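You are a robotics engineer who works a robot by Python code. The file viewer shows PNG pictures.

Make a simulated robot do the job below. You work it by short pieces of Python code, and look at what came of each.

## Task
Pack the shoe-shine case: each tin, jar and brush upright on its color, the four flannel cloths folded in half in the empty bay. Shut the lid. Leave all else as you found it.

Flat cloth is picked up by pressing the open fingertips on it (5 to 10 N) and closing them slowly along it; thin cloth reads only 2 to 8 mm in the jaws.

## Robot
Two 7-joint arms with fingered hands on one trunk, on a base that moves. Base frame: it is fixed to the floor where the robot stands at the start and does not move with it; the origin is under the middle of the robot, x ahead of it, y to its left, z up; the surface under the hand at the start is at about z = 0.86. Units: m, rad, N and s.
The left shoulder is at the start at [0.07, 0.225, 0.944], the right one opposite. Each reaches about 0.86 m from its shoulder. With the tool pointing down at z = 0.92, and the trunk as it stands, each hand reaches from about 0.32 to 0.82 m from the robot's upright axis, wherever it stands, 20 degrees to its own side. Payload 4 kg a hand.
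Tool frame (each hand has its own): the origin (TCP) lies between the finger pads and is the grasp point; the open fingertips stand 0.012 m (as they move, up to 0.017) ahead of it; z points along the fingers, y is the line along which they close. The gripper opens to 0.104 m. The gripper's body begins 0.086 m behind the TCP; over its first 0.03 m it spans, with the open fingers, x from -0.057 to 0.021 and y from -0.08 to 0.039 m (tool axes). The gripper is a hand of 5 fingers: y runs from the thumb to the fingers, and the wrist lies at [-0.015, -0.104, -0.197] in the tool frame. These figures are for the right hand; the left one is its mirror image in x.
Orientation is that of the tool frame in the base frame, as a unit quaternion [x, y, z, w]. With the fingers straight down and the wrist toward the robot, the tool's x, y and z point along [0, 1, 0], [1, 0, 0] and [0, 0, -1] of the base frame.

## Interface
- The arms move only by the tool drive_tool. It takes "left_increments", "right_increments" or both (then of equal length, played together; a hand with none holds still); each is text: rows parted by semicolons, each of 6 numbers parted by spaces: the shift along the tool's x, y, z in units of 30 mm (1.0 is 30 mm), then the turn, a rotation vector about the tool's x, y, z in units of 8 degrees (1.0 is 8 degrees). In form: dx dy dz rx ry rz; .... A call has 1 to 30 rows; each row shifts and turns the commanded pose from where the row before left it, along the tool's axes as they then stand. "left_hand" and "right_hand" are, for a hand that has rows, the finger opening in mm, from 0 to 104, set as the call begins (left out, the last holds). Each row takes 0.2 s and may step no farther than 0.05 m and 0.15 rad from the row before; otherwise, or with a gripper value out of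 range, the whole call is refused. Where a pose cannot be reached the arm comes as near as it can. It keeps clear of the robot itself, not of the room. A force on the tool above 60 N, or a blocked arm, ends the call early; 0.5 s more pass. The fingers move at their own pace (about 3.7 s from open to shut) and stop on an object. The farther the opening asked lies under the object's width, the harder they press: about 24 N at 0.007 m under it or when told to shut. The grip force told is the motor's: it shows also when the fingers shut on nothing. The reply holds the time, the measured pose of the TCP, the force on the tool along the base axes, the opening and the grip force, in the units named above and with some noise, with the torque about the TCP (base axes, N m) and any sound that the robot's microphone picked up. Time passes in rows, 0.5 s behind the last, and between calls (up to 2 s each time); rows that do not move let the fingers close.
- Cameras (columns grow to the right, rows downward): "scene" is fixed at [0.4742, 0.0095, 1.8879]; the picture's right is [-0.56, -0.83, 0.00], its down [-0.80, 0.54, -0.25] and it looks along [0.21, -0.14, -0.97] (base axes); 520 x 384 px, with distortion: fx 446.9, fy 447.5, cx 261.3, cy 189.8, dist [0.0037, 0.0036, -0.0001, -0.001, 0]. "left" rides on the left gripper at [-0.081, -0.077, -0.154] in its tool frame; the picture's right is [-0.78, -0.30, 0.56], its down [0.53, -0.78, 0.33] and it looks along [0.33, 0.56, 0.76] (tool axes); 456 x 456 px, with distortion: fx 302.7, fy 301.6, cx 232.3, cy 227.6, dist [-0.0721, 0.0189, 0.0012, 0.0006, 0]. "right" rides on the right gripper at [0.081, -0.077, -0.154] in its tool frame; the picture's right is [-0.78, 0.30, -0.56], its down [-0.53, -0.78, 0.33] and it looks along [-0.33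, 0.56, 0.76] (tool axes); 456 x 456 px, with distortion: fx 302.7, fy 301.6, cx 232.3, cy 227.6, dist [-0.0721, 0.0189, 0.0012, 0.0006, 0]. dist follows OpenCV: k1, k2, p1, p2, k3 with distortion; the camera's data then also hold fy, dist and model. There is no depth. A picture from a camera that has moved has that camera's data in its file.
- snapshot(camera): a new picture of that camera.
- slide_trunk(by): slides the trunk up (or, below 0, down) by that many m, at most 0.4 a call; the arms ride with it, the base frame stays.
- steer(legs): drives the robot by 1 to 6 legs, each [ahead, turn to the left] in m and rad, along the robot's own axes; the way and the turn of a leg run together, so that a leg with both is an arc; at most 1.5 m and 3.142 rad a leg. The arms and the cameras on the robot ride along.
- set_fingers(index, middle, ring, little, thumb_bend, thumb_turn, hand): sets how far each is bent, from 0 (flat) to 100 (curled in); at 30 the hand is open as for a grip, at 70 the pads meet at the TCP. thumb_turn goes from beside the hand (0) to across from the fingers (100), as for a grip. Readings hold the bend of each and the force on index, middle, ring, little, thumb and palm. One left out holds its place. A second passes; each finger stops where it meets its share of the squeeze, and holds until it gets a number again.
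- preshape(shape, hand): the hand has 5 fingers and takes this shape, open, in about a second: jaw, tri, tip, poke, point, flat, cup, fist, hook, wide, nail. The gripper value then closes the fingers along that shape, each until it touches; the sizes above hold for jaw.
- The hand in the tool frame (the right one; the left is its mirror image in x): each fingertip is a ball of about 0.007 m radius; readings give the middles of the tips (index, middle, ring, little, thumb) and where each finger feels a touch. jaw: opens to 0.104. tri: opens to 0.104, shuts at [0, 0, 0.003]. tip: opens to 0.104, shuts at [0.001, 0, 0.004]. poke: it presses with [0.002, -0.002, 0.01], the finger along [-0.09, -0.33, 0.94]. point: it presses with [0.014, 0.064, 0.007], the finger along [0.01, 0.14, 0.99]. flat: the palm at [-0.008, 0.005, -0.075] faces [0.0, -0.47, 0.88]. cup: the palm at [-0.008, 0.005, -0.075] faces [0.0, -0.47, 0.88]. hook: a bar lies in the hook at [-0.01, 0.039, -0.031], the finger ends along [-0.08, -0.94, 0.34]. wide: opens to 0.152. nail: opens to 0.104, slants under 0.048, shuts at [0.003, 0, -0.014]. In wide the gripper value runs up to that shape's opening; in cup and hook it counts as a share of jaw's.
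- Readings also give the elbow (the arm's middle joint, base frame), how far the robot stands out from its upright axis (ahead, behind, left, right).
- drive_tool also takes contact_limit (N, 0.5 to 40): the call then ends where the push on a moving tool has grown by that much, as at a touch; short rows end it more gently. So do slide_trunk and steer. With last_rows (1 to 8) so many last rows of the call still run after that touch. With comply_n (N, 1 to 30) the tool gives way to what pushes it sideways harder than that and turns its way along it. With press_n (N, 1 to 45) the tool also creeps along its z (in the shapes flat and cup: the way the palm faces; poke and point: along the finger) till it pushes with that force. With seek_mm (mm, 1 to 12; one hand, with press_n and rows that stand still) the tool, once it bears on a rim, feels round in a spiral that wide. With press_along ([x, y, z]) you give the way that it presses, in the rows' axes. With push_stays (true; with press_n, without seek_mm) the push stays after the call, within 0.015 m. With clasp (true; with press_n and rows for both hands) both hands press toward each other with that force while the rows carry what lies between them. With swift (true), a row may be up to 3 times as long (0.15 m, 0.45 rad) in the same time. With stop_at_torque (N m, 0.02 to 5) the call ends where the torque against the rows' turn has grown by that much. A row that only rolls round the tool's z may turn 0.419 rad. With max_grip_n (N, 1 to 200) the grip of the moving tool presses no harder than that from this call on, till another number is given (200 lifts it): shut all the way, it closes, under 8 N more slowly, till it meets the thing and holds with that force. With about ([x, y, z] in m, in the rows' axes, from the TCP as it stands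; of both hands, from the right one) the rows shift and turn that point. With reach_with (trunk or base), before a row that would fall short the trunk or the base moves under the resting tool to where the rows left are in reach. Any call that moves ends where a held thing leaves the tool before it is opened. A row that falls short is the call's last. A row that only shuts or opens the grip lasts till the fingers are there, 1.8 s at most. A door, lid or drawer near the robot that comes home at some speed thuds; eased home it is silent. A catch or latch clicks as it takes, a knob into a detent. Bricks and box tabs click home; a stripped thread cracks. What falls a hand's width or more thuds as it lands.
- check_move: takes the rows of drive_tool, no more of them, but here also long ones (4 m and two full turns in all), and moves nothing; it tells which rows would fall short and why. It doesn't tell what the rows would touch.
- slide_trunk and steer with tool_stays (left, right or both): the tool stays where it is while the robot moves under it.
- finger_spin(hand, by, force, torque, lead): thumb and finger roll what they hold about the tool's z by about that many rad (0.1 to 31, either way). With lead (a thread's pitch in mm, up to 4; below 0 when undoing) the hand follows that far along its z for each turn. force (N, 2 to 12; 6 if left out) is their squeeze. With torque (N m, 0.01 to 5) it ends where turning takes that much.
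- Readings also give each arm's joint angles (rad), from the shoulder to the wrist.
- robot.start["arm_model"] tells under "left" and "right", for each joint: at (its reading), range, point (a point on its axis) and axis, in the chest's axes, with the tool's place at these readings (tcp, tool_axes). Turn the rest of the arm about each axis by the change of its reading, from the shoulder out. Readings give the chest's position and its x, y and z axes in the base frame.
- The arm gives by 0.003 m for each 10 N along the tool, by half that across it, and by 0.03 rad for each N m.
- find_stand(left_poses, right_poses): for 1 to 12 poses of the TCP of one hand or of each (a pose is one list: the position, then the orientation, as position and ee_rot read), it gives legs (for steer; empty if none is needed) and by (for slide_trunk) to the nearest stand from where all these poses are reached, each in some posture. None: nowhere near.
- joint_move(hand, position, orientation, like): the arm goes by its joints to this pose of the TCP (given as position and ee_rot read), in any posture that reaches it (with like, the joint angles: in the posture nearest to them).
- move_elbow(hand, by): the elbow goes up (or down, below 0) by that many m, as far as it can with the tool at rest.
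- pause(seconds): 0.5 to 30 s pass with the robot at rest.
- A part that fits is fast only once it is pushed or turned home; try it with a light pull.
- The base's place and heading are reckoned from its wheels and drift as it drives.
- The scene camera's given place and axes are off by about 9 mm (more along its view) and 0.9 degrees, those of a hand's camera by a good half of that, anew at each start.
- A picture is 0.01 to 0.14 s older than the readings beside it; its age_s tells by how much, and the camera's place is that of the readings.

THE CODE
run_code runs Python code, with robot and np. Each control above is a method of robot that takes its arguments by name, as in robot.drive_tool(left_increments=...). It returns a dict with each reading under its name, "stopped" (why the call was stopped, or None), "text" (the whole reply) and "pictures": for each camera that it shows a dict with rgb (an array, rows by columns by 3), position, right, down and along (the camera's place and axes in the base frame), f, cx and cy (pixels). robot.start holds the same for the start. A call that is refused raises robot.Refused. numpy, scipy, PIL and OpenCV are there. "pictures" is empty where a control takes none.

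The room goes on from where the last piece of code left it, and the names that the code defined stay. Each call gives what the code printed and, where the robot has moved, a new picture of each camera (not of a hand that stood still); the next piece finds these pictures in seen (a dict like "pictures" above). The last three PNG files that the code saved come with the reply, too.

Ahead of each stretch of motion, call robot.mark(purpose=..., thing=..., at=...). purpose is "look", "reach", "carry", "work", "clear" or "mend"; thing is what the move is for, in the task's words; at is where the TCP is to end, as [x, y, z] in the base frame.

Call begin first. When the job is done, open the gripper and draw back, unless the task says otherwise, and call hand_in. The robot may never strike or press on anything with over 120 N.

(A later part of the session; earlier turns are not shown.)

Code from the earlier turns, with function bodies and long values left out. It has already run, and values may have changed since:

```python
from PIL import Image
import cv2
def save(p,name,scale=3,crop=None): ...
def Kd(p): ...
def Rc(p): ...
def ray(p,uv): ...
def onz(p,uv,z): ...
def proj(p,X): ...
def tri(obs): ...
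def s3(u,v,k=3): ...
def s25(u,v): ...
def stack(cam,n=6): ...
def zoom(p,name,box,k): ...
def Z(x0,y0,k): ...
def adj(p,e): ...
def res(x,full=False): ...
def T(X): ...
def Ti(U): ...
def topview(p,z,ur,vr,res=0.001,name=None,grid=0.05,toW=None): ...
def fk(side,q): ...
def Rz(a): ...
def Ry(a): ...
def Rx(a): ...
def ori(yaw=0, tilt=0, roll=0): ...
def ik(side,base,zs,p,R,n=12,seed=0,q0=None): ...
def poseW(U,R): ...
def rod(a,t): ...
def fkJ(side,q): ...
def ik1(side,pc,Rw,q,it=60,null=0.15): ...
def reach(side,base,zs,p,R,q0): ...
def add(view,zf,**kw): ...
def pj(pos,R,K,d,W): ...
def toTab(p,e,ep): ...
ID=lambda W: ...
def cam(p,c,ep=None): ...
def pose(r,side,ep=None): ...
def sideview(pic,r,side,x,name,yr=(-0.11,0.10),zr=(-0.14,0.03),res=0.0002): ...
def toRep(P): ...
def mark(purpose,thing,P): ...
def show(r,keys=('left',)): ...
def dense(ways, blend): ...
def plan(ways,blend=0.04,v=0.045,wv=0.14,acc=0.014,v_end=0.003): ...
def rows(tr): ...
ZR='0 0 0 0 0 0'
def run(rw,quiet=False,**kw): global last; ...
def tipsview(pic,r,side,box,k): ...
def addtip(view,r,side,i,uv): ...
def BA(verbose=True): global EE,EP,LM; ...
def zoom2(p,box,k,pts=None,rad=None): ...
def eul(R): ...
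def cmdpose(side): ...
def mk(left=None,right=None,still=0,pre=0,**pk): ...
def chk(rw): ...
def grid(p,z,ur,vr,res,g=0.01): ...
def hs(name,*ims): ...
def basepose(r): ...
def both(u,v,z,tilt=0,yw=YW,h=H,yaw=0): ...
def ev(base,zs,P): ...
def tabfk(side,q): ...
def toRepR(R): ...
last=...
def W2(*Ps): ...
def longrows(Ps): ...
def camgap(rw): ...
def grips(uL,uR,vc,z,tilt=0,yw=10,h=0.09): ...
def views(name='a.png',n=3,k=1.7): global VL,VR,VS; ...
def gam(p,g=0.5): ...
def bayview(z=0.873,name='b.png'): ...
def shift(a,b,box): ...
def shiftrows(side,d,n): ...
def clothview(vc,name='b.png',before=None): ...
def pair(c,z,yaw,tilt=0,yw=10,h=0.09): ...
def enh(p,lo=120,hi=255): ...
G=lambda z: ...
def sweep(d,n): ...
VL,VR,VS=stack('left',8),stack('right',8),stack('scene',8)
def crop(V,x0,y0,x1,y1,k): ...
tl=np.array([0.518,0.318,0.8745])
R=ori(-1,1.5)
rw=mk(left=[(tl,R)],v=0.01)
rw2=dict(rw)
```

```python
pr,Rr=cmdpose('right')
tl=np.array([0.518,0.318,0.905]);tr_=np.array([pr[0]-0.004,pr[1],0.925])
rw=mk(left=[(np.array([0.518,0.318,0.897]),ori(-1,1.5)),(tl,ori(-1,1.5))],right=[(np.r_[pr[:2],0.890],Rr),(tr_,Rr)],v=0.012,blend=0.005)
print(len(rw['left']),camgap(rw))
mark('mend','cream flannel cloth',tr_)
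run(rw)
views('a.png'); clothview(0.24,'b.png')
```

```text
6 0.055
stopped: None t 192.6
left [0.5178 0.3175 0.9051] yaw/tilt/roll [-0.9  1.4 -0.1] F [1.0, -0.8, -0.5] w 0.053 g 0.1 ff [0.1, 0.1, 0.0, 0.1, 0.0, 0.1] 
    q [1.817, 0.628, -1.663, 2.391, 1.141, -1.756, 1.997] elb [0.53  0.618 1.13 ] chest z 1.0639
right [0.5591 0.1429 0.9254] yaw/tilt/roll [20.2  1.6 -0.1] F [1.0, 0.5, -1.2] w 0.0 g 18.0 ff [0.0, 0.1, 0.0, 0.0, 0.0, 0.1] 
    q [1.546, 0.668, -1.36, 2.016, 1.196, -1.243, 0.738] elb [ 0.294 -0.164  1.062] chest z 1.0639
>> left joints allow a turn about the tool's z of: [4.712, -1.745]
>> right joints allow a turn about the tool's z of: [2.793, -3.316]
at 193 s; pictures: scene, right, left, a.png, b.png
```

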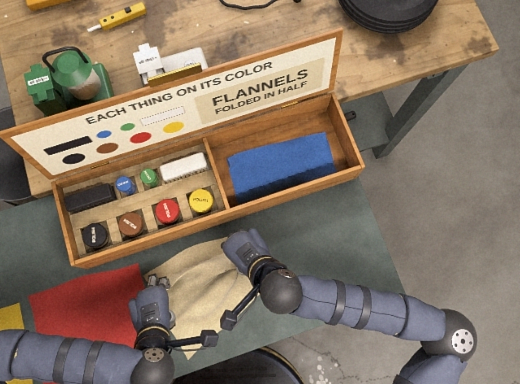

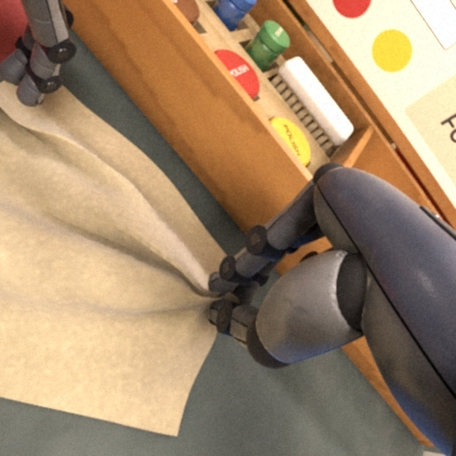

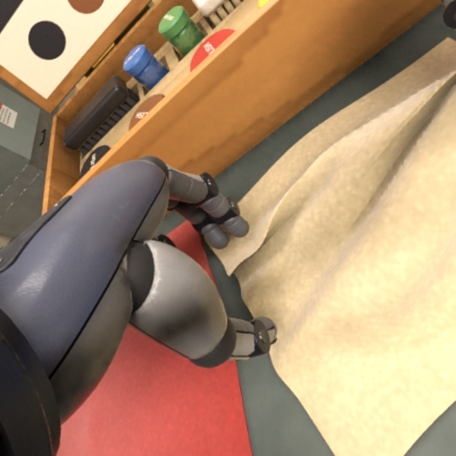

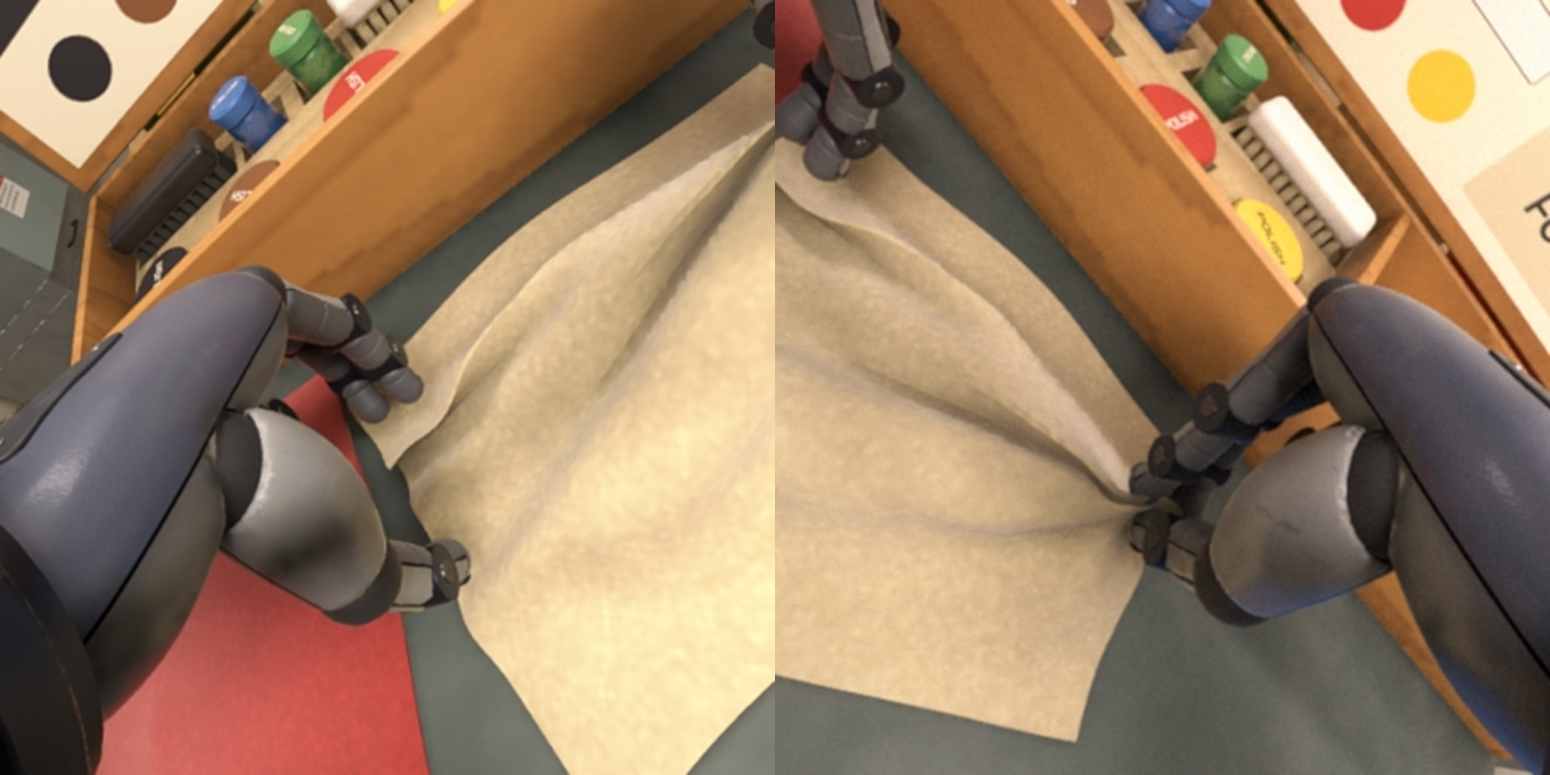

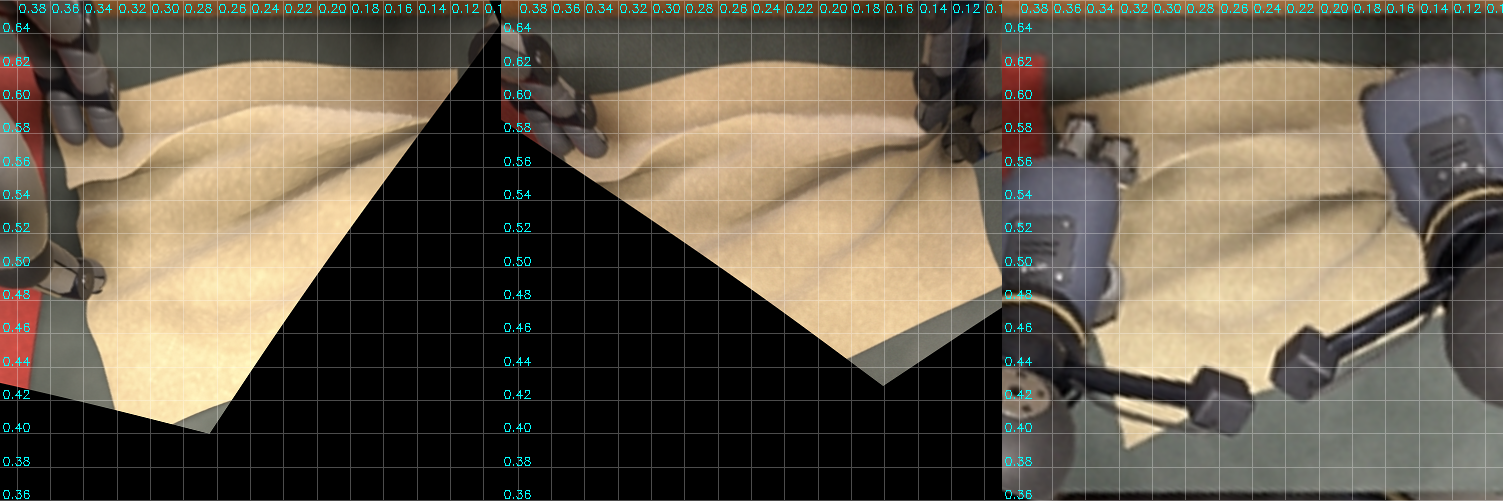

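```python
R=ori(0,1.5);tl=np.array([0.501,0.308,0.8745])
rw=mk(left=[(np.array([0.497,0.309,0.888]),R),(tl,R)],v=0.01,blend=0.008)
rw2=dict(rw);rw2['right']=[ZR]*len(rw['left']);print(len(rw['left']),camgap(rw2))
mark('mend','cream flannel cloth',tl)
run(rw,quiet=True,left_hand=64)
run({'left':[ZR]*6},press_n=9)
print(last['left_fingertips'],last['left_mean force'])
views('a.png'); clothview(0.26,'b.png')
```

```text
5 0.057
stopped: None t 195.4
left [0.5006 0.3072 0.8727] yaw/tilt/roll [ 0.1  1.1 -0.1] F [2.0, -0.5, 10.5] w 0.0648 g 0.1 ff [0.0, 0.0, 0.0, 0.1, 0.0, 0.0] 
    q [1.817, 0.539, -1.782, 2.405, 1.094, -1.726, 2.149] elb [0.537 0.59  1.131] chest z 1.064
>> left joints allow a turn about the tool's z of: [4.887, -0.873]
[[-0.0075, 0.0378, 0.0041], [0.0094, 0.0388, 0.0038], [0.0253, -0.0064, -0.0564], [0.0367, -0.0085, -0.0614], [0.0016, -0.04, 0.0027]] [1.4, -0.53, 7.88]
at 195 s; pictures: scene, left, a.png, b.png
```

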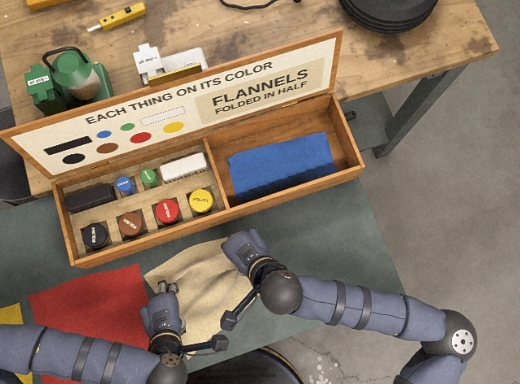

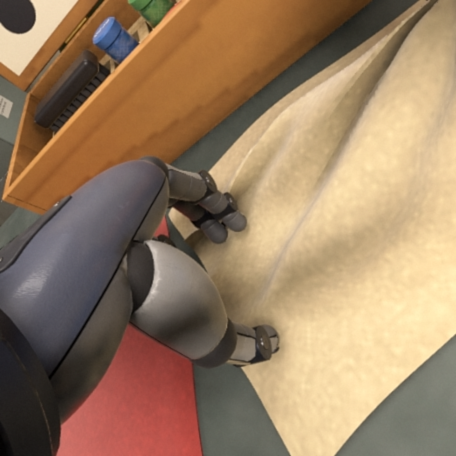

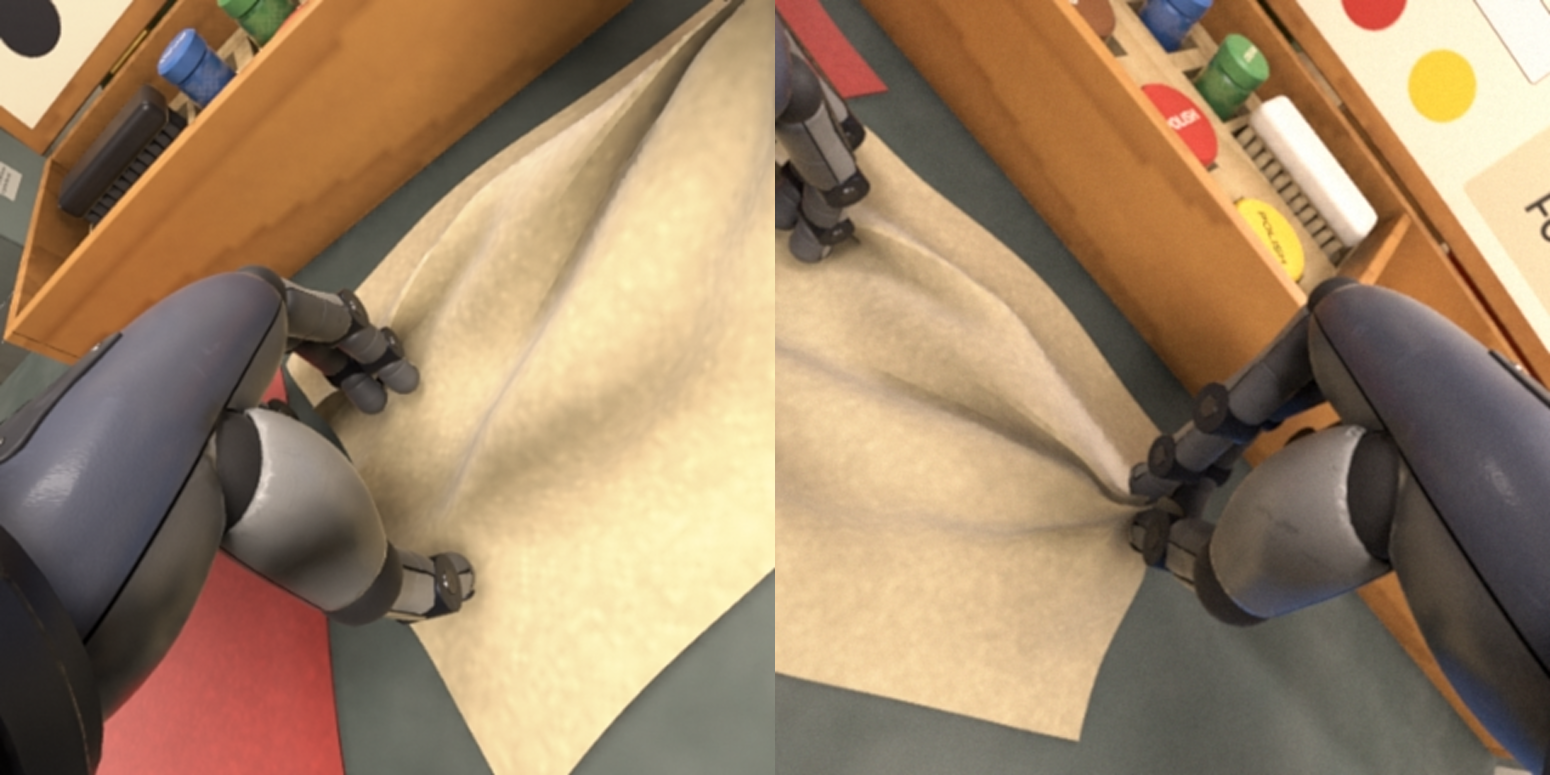

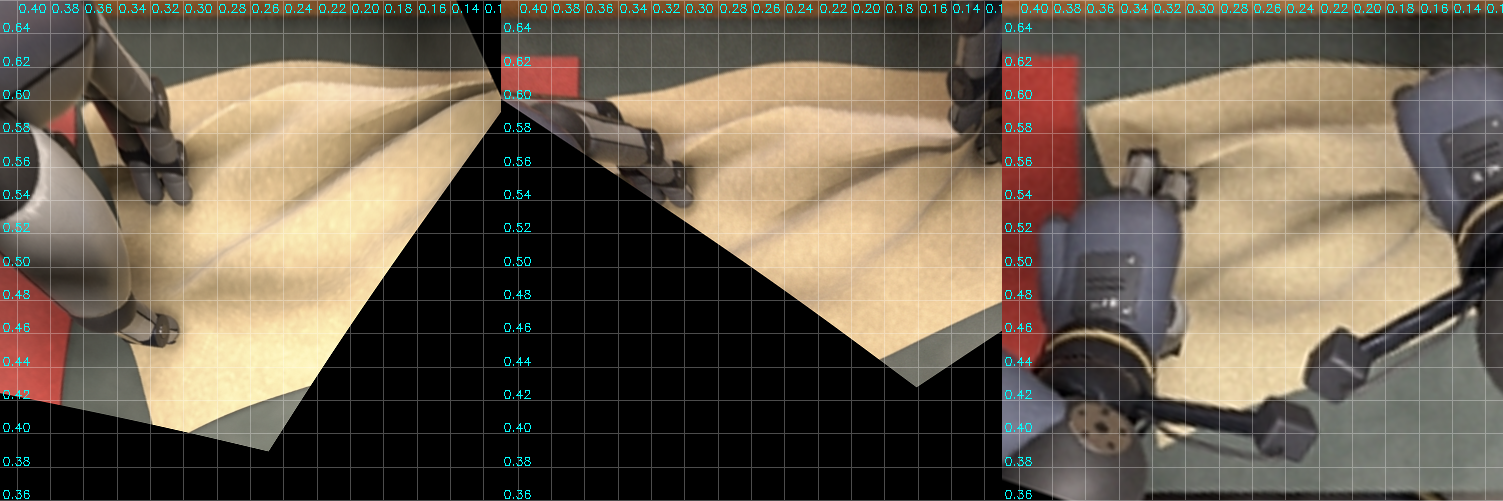

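```python
p,R=cmdpose('left')
mark('work','cream flannel cloth',p+[0.015,0,0])
run({'left':shiftrows('left',[0.015,0,0],5)+[ZR]},left_hand=34,press_n=9,max_grip_n=18)
print(last['left_fingertips'])
views('a.png'); clothview(0.26,'b.png')
```

```text
stopped: None t 197.1
left [0.5172 0.3077 0.8702] yaw/tilt/roll [ 0.3  1.8 -0.1] F [1.6, 0.1, 10.4] w 0.018 g 1.6 ff [0.0, 0.0, 0.0, 0.0, 0.1, 0.1] 
    q [1.81, 0.564, -1.799, 2.375, 1.056, -1.703, 2.105] elb [0.536 0.597 1.128] chest z 1.064
>> left joints allow a turn about the tool's z of: [4.887, -1.047]
[[-0.0086, 0.0108, 0.0019], [0.0091, 0.0114, 0.0018], [0.0253, -0.0064, -0.0642], [0.0367, -0.0059, -0.0695], [-0.0017, -0.01, 0.0002]]
at 197 s; pictures: scene, left, a.png, b.png
```

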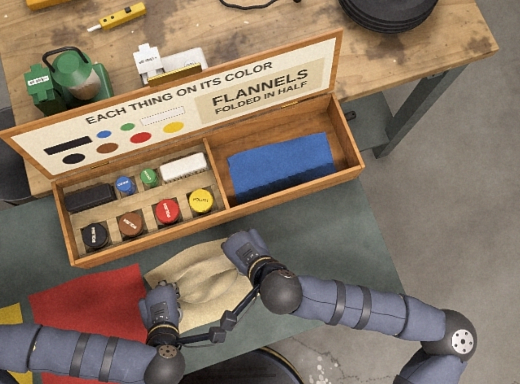

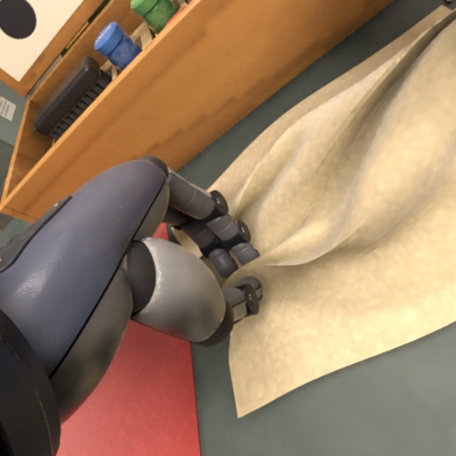

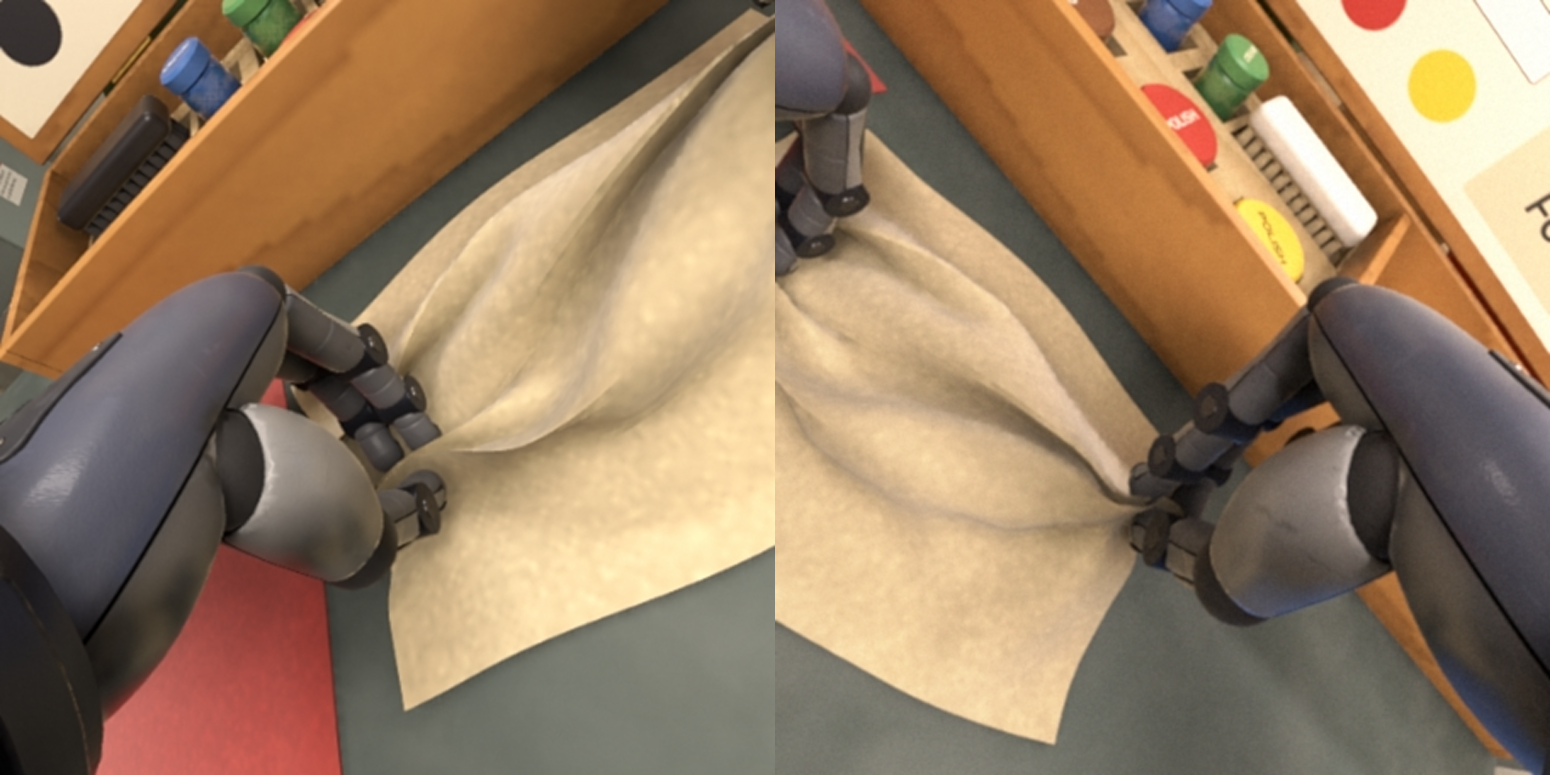

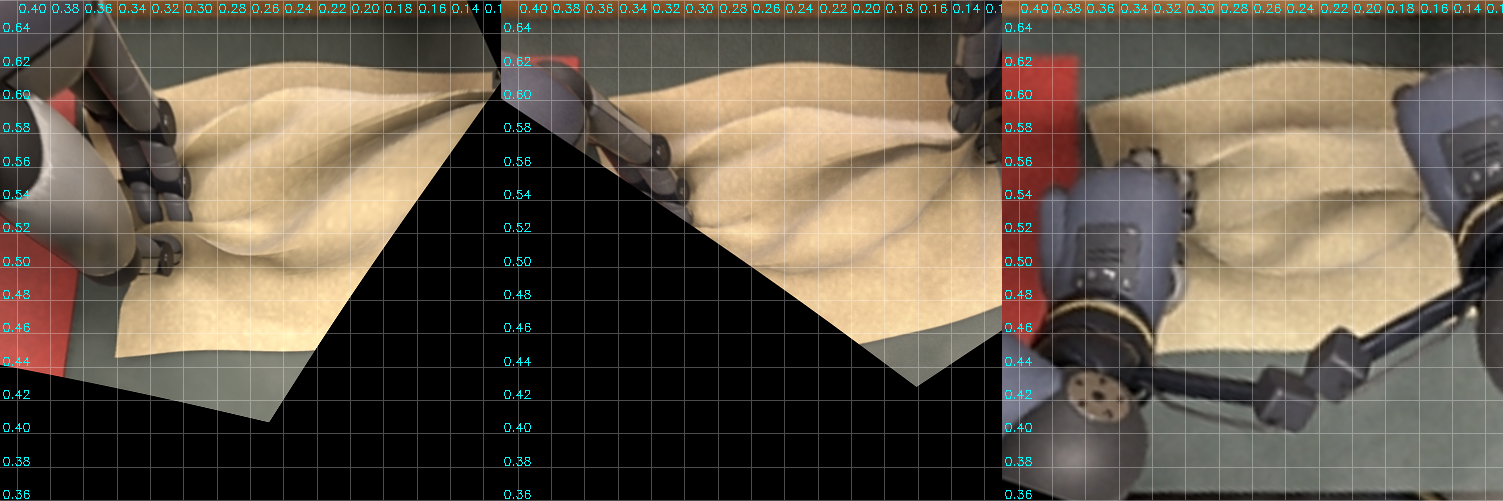

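```python
p,R=cmdpose('left');print(p)
mark('mend','cream flannel cloth',p+[-0.011,0,0])
run({'left':shiftrows('left',[-0.011,0,0],5)+[ZR]},left_hand=52,press_n=5)
print(last['left_fingertips'])
views('a.png'); clothview(0.26,'b.png')
```

```text
[0.5162 0.3079 0.867 ]
stopped: None t 198.8
left [0.5051 0.3069 0.8713] yaw/tilt/roll [ 0.1  1.5 -0.1] F [-0.2, 1.5, 7.8] w 0.0389 g 3.6 ff [0.1, 0.0, 0.0, 0.1, 0.1, 0.1] 
    q [1.808, 0.545, -1.785, 2.4, 1.077, -1.726, 2.138] elb [0.536 0.591 1.129] chest z 1.0639
>> left joints allow a turn about the tool's z of: [4.887, -0.873]
[[-0.0078, 0.0269, 0.0042], [0.0086, 0.0292, 0.003], [0.0254, -0.0083, -0.0597], [0.0362, -0.0077, -0.0661], [0.0001, -0.0172, 0.0015]]
at 199 s; pictures: scene, left, a.png, b.png
```

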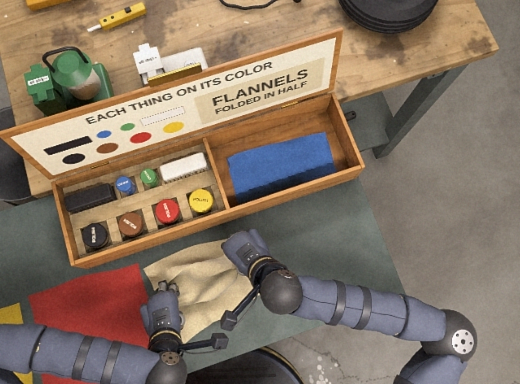

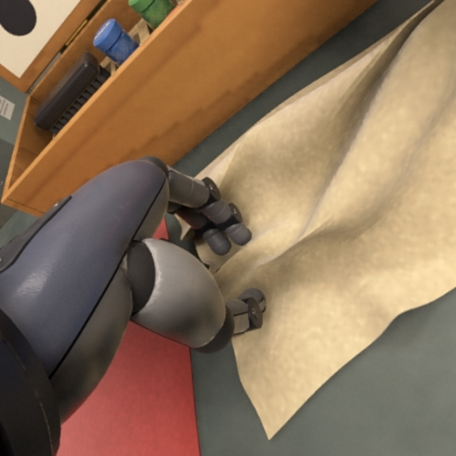

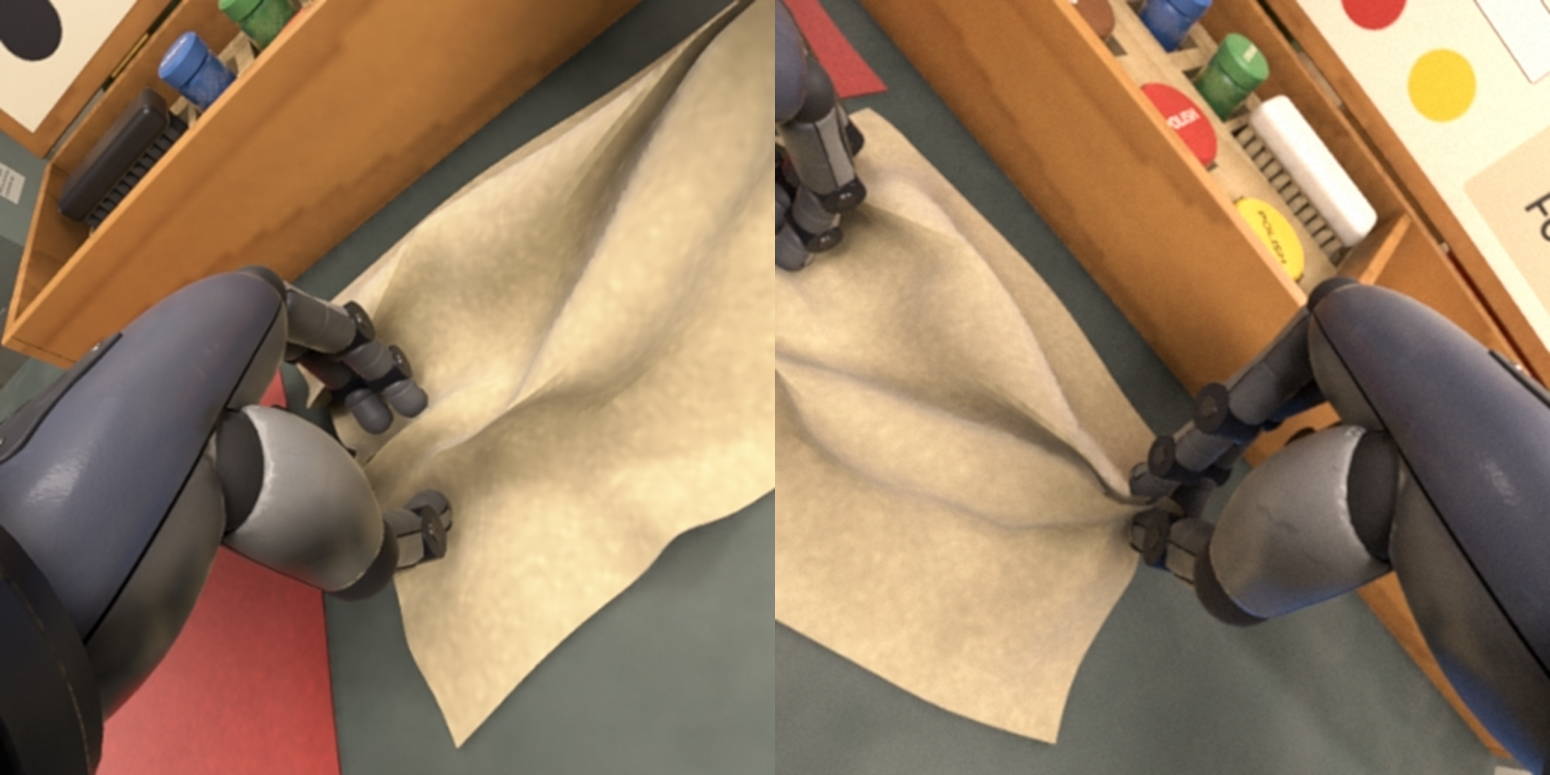

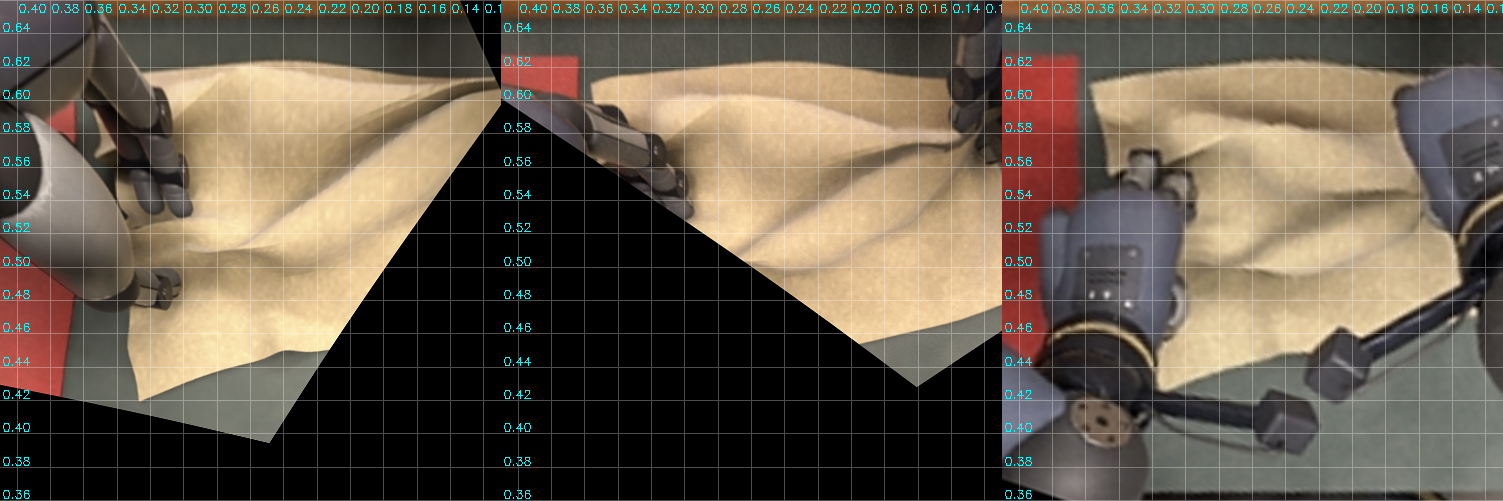

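```python
VL,VR,VS=stack('left',8),stack('right',8),stack('scene',8)
hs('a.png',crop(VL,150,160,350,400,4),crop(VR,0,30,200,270,4))
Image.fromarray(crop(VS,130,220,280,350,7)).save('b.png')
```

```text
at 199 s; pictures: a.png, b.png
```

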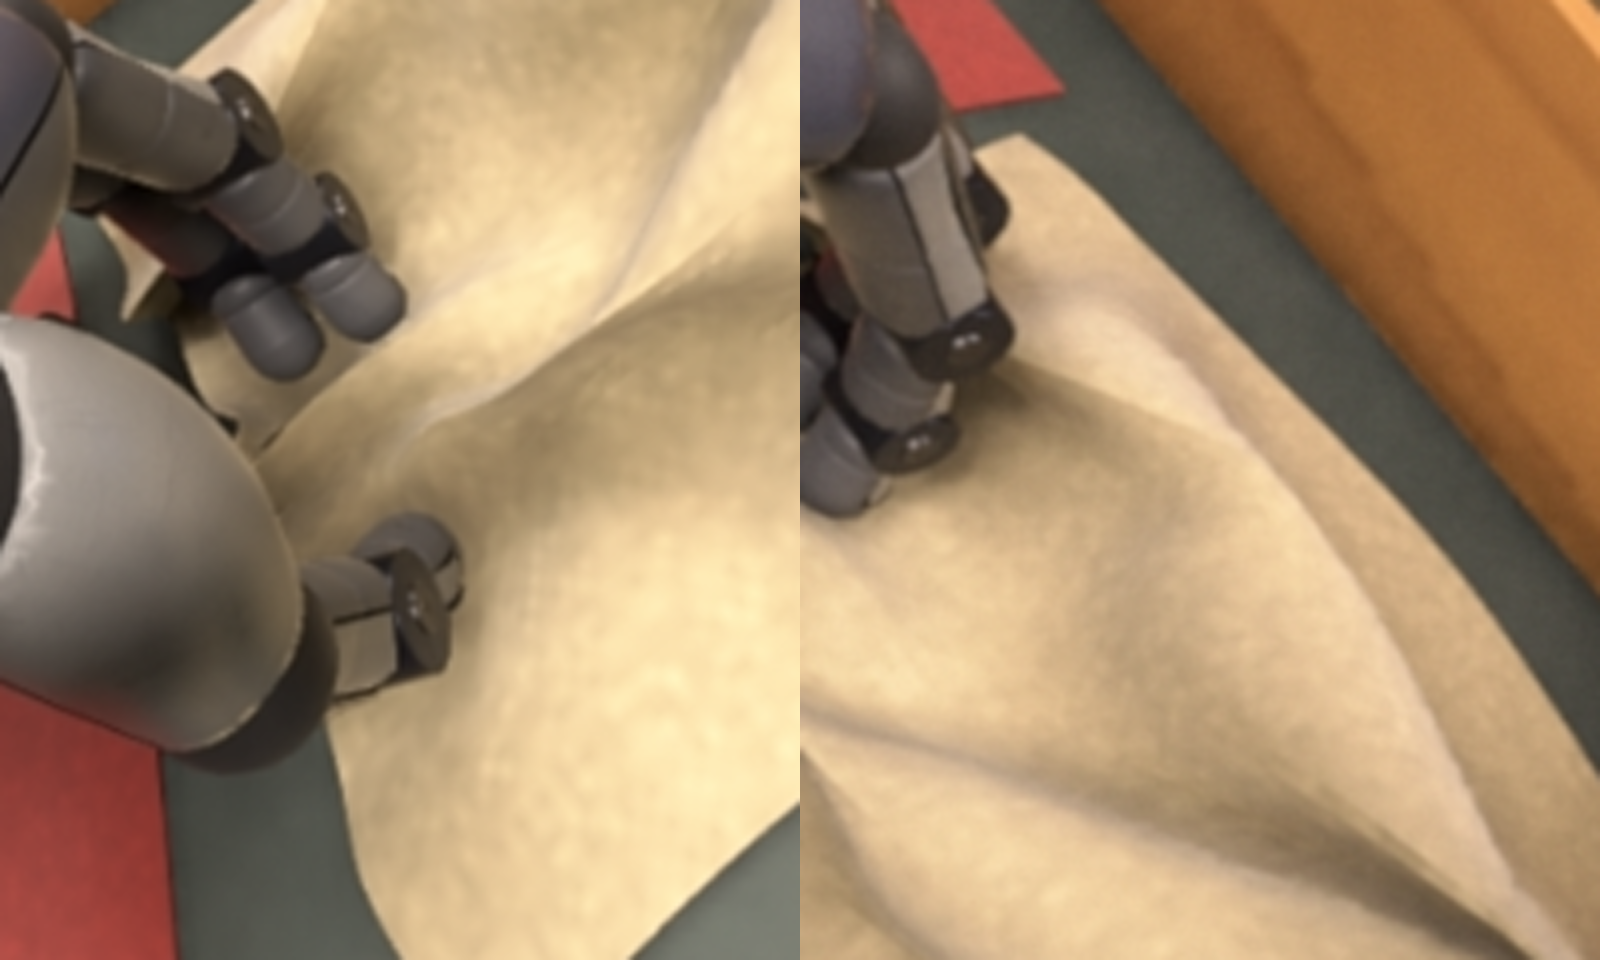

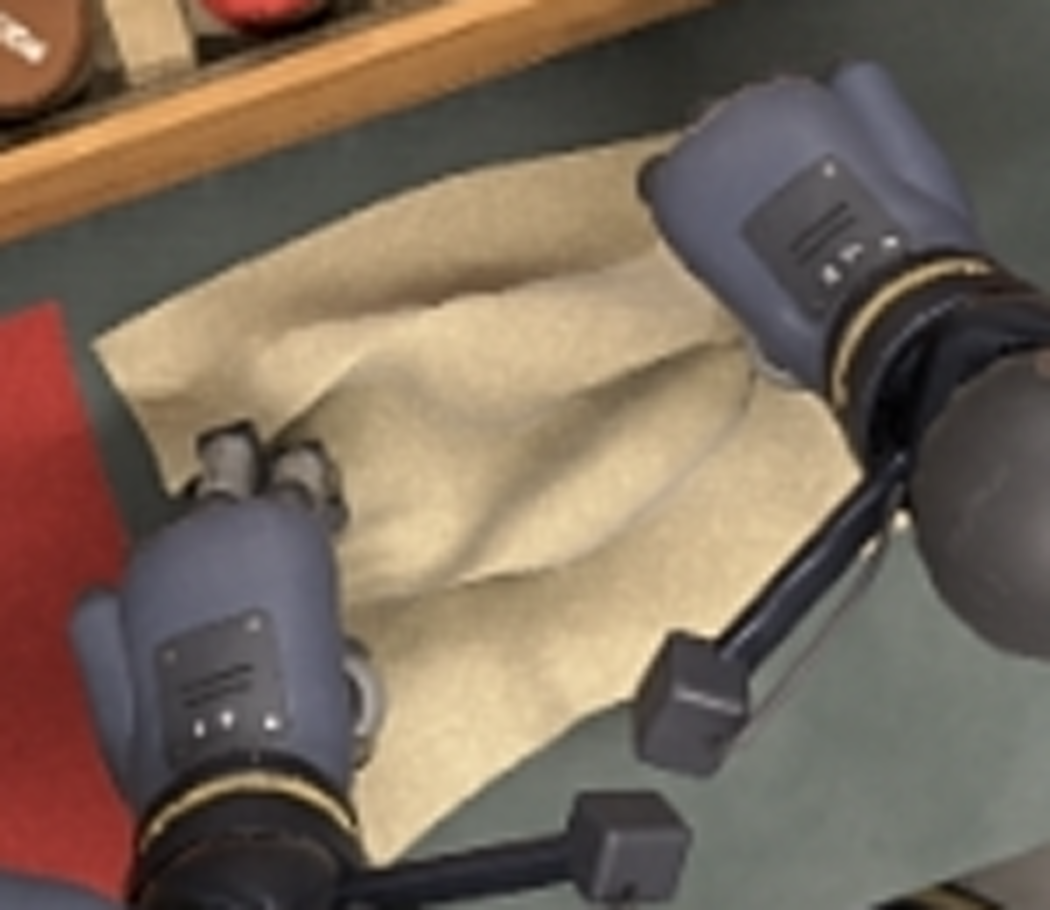

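```python
R=ori(-4,1.5);tl=np.array([0.528,0.302,0.8745])
rw=mk(left=[(np.array([0.506,0.306,0.892]),ori(-1,1.5)),(np.array([0.523,0.303,0.891]),R),(tl,R)],v=0.009,blend=0.007)
rw2=dict(rw);rw2['right']=[ZR]*len(rw['left']);print(len(rw['left']),camgap(rw2))
mark('mend','cream flannel cloth',tl)
run(rw,quiet=True,left_hand=42)
run({'left':[ZR]*5},press_n=8)
print(last['left_fingertips'],last['left_mean force'])
views('a.png'); clothview(0.26,'b.png')
```

```text
7 0.057
stopped: None t 201.8
left [0.5276 0.3017 0.8725] yaw/tilt/roll [-4.1  1.2 -0.1] F [0.3, 0.9, 8.4] w 0.0425 g 0.2 ff [0.1, 0.1, 0.0, 0.1, 0.0, 0.0] 
    q [1.798, 0.597, -1.78, 2.346, 1.033, -1.644, 1.981] elb [0.534 0.608 1.124] chest z 1.064
>> left joints allow a turn about the tool's z of: [4.712, -1.047]
[[-0.008, 0.0277, 0.0031], [0.0087, 0.028, 0.0047], [0.0252, -0.0071, -0.0554], [0.0361, -0.0086, -0.0619], [0.0013, -0.0288, 0.0033]] [0.56, 0.5, 5.49]
at 202 s; pictures: scene, left, a.png, b.png
```

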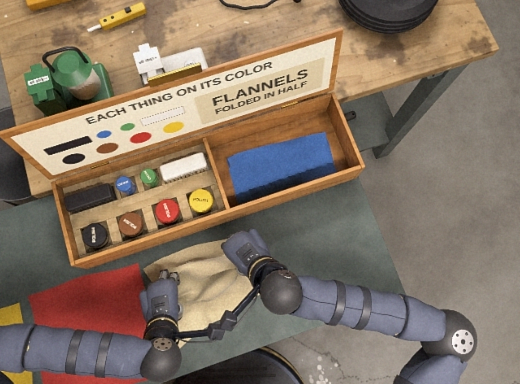

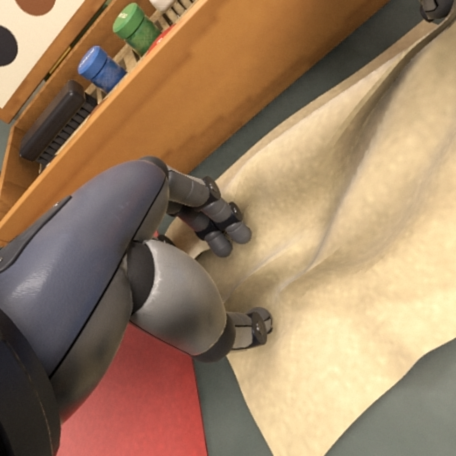

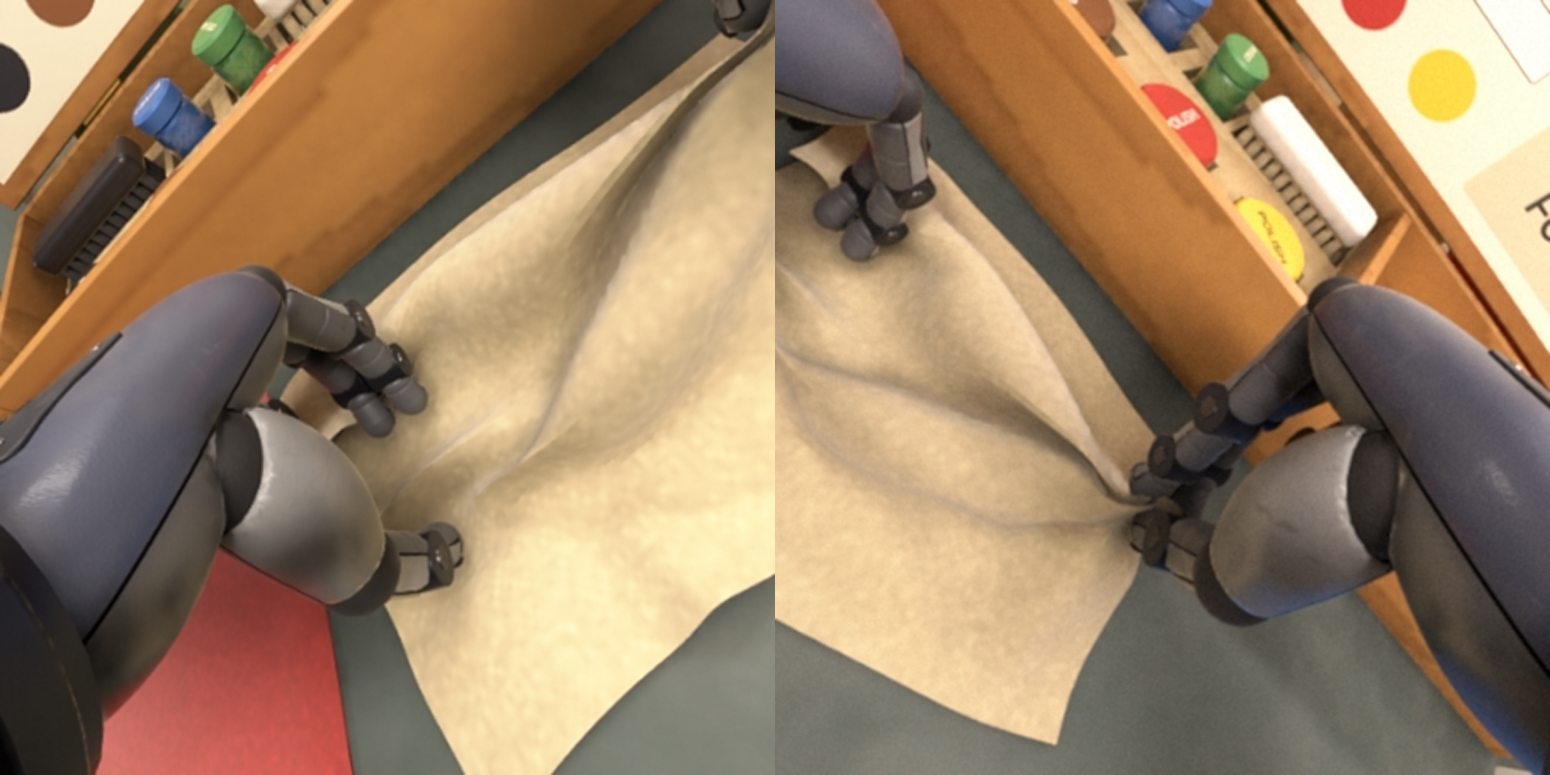

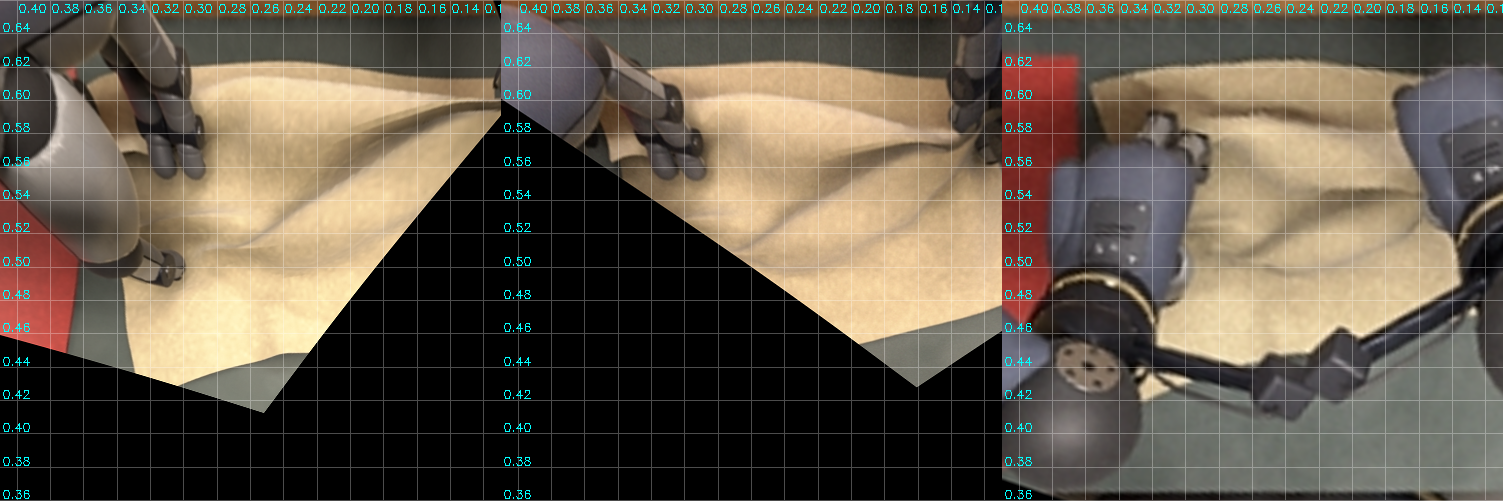

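```python
p,R=cmdpose('left')
mark('work','cream flannel cloth',p+[0.006,0,0])
run({'left':shiftrows('left',[0.006,0,0],5)+[ZR]*3},left_hand=0,press_n=8,max_grip_n=18)
print(last['left_fingertips'])
views('a.png'); clothview(0.24,'b.png')
```

```text
stopped: None t 204.1
left [0.533  0.3017 0.8727] yaw/tilt/roll [-4.1  1.2 -0.1] F [-1.4, 1.4, 9.1] w 0.0118 g 12.4 ff [0.0, 0.0, 0.0, 0.0, 0.1, 0.0] 
    q [1.796, 0.606, -1.78, 2.334, 1.03, -1.635, 1.963] elb [0.534 0.611 1.123] chest z 1.064
>> left joints allow a turn about the tool's z of: [4.712, -1.222]
[[-0.0086, 0.0, 0.0024], [0.0092, 0.0049, 0.0037], [0.0252, -0.0071, -0.0554], [0.0361, -0.0086, -0.0619], [-0.0007, -0.0306, 0.0031]]
at 205 s; pictures: scene, left, a.png, b.png
```

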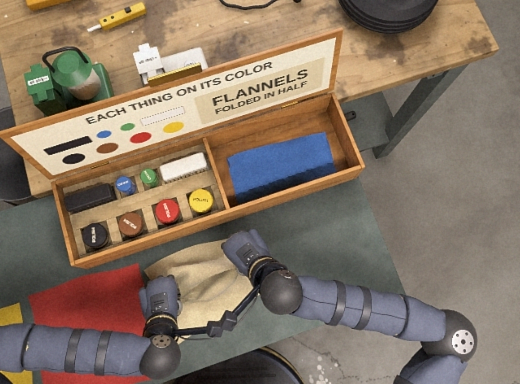

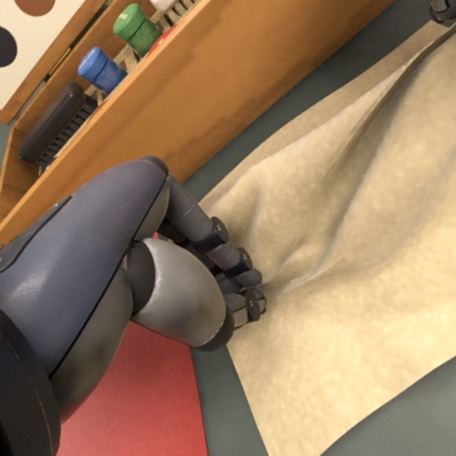

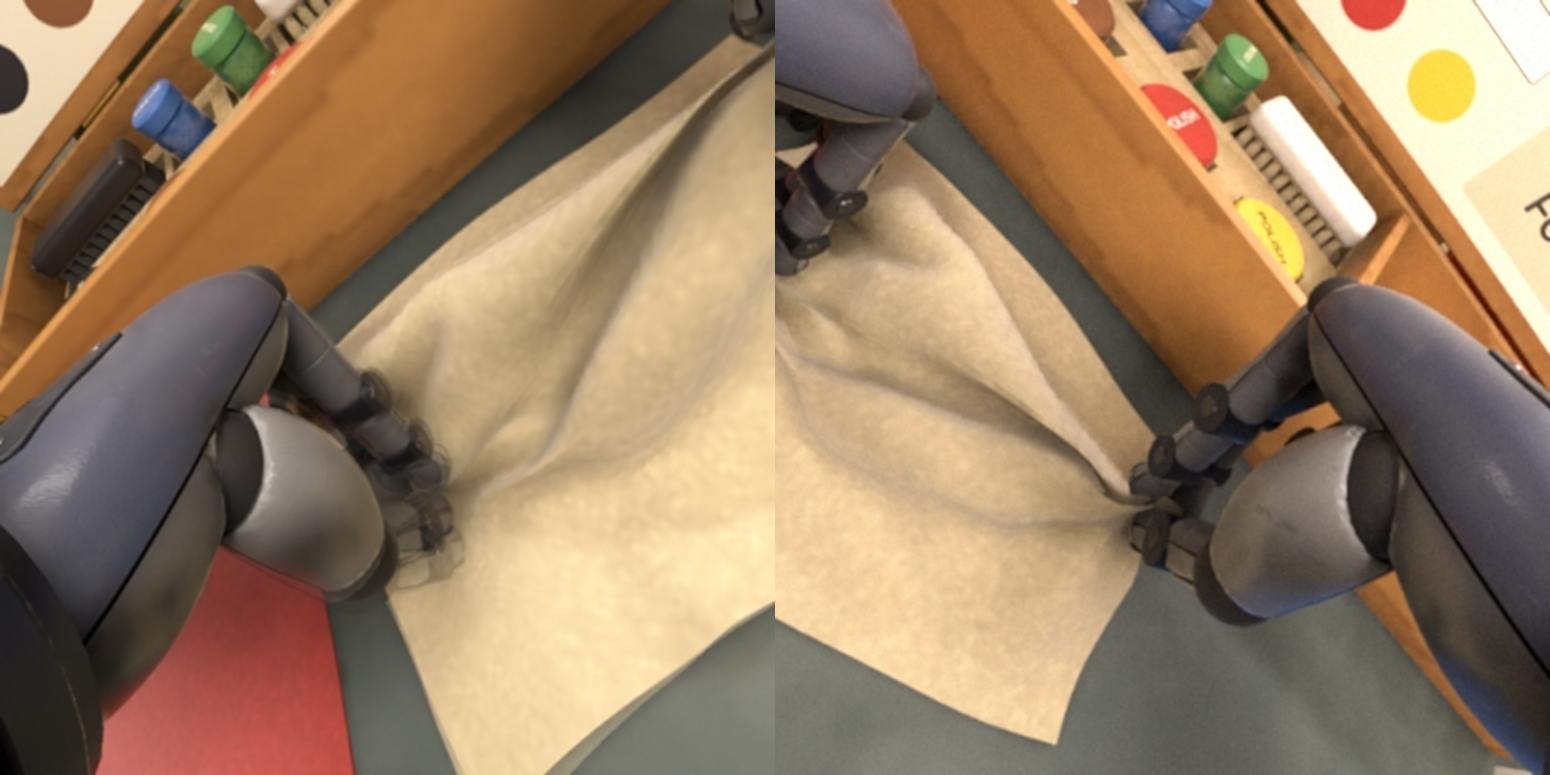

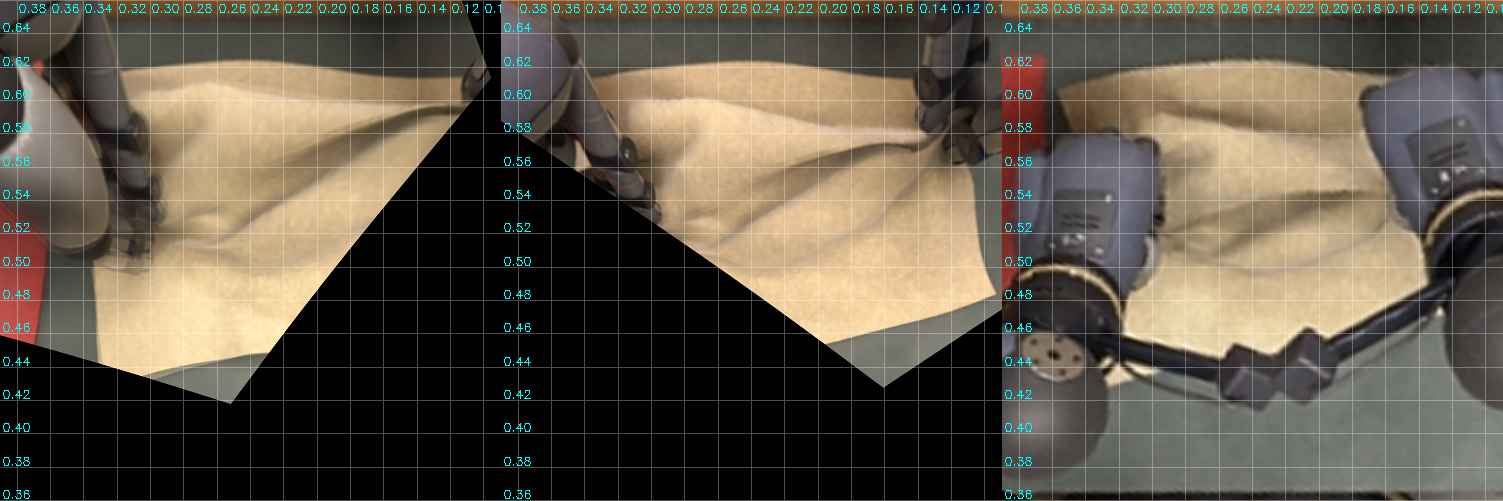

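```python
VL,VR,VS=stack('left',6),stack('right',6),stack('scene',6)
hs('a.png',crop(VL,170,200,350,380,5),crop(VR,0,60,180,240,5))
r=robot.snapshot(camera='left');print(r['text'])
```

```text
taken
at 205 s; pictures: a.png
```

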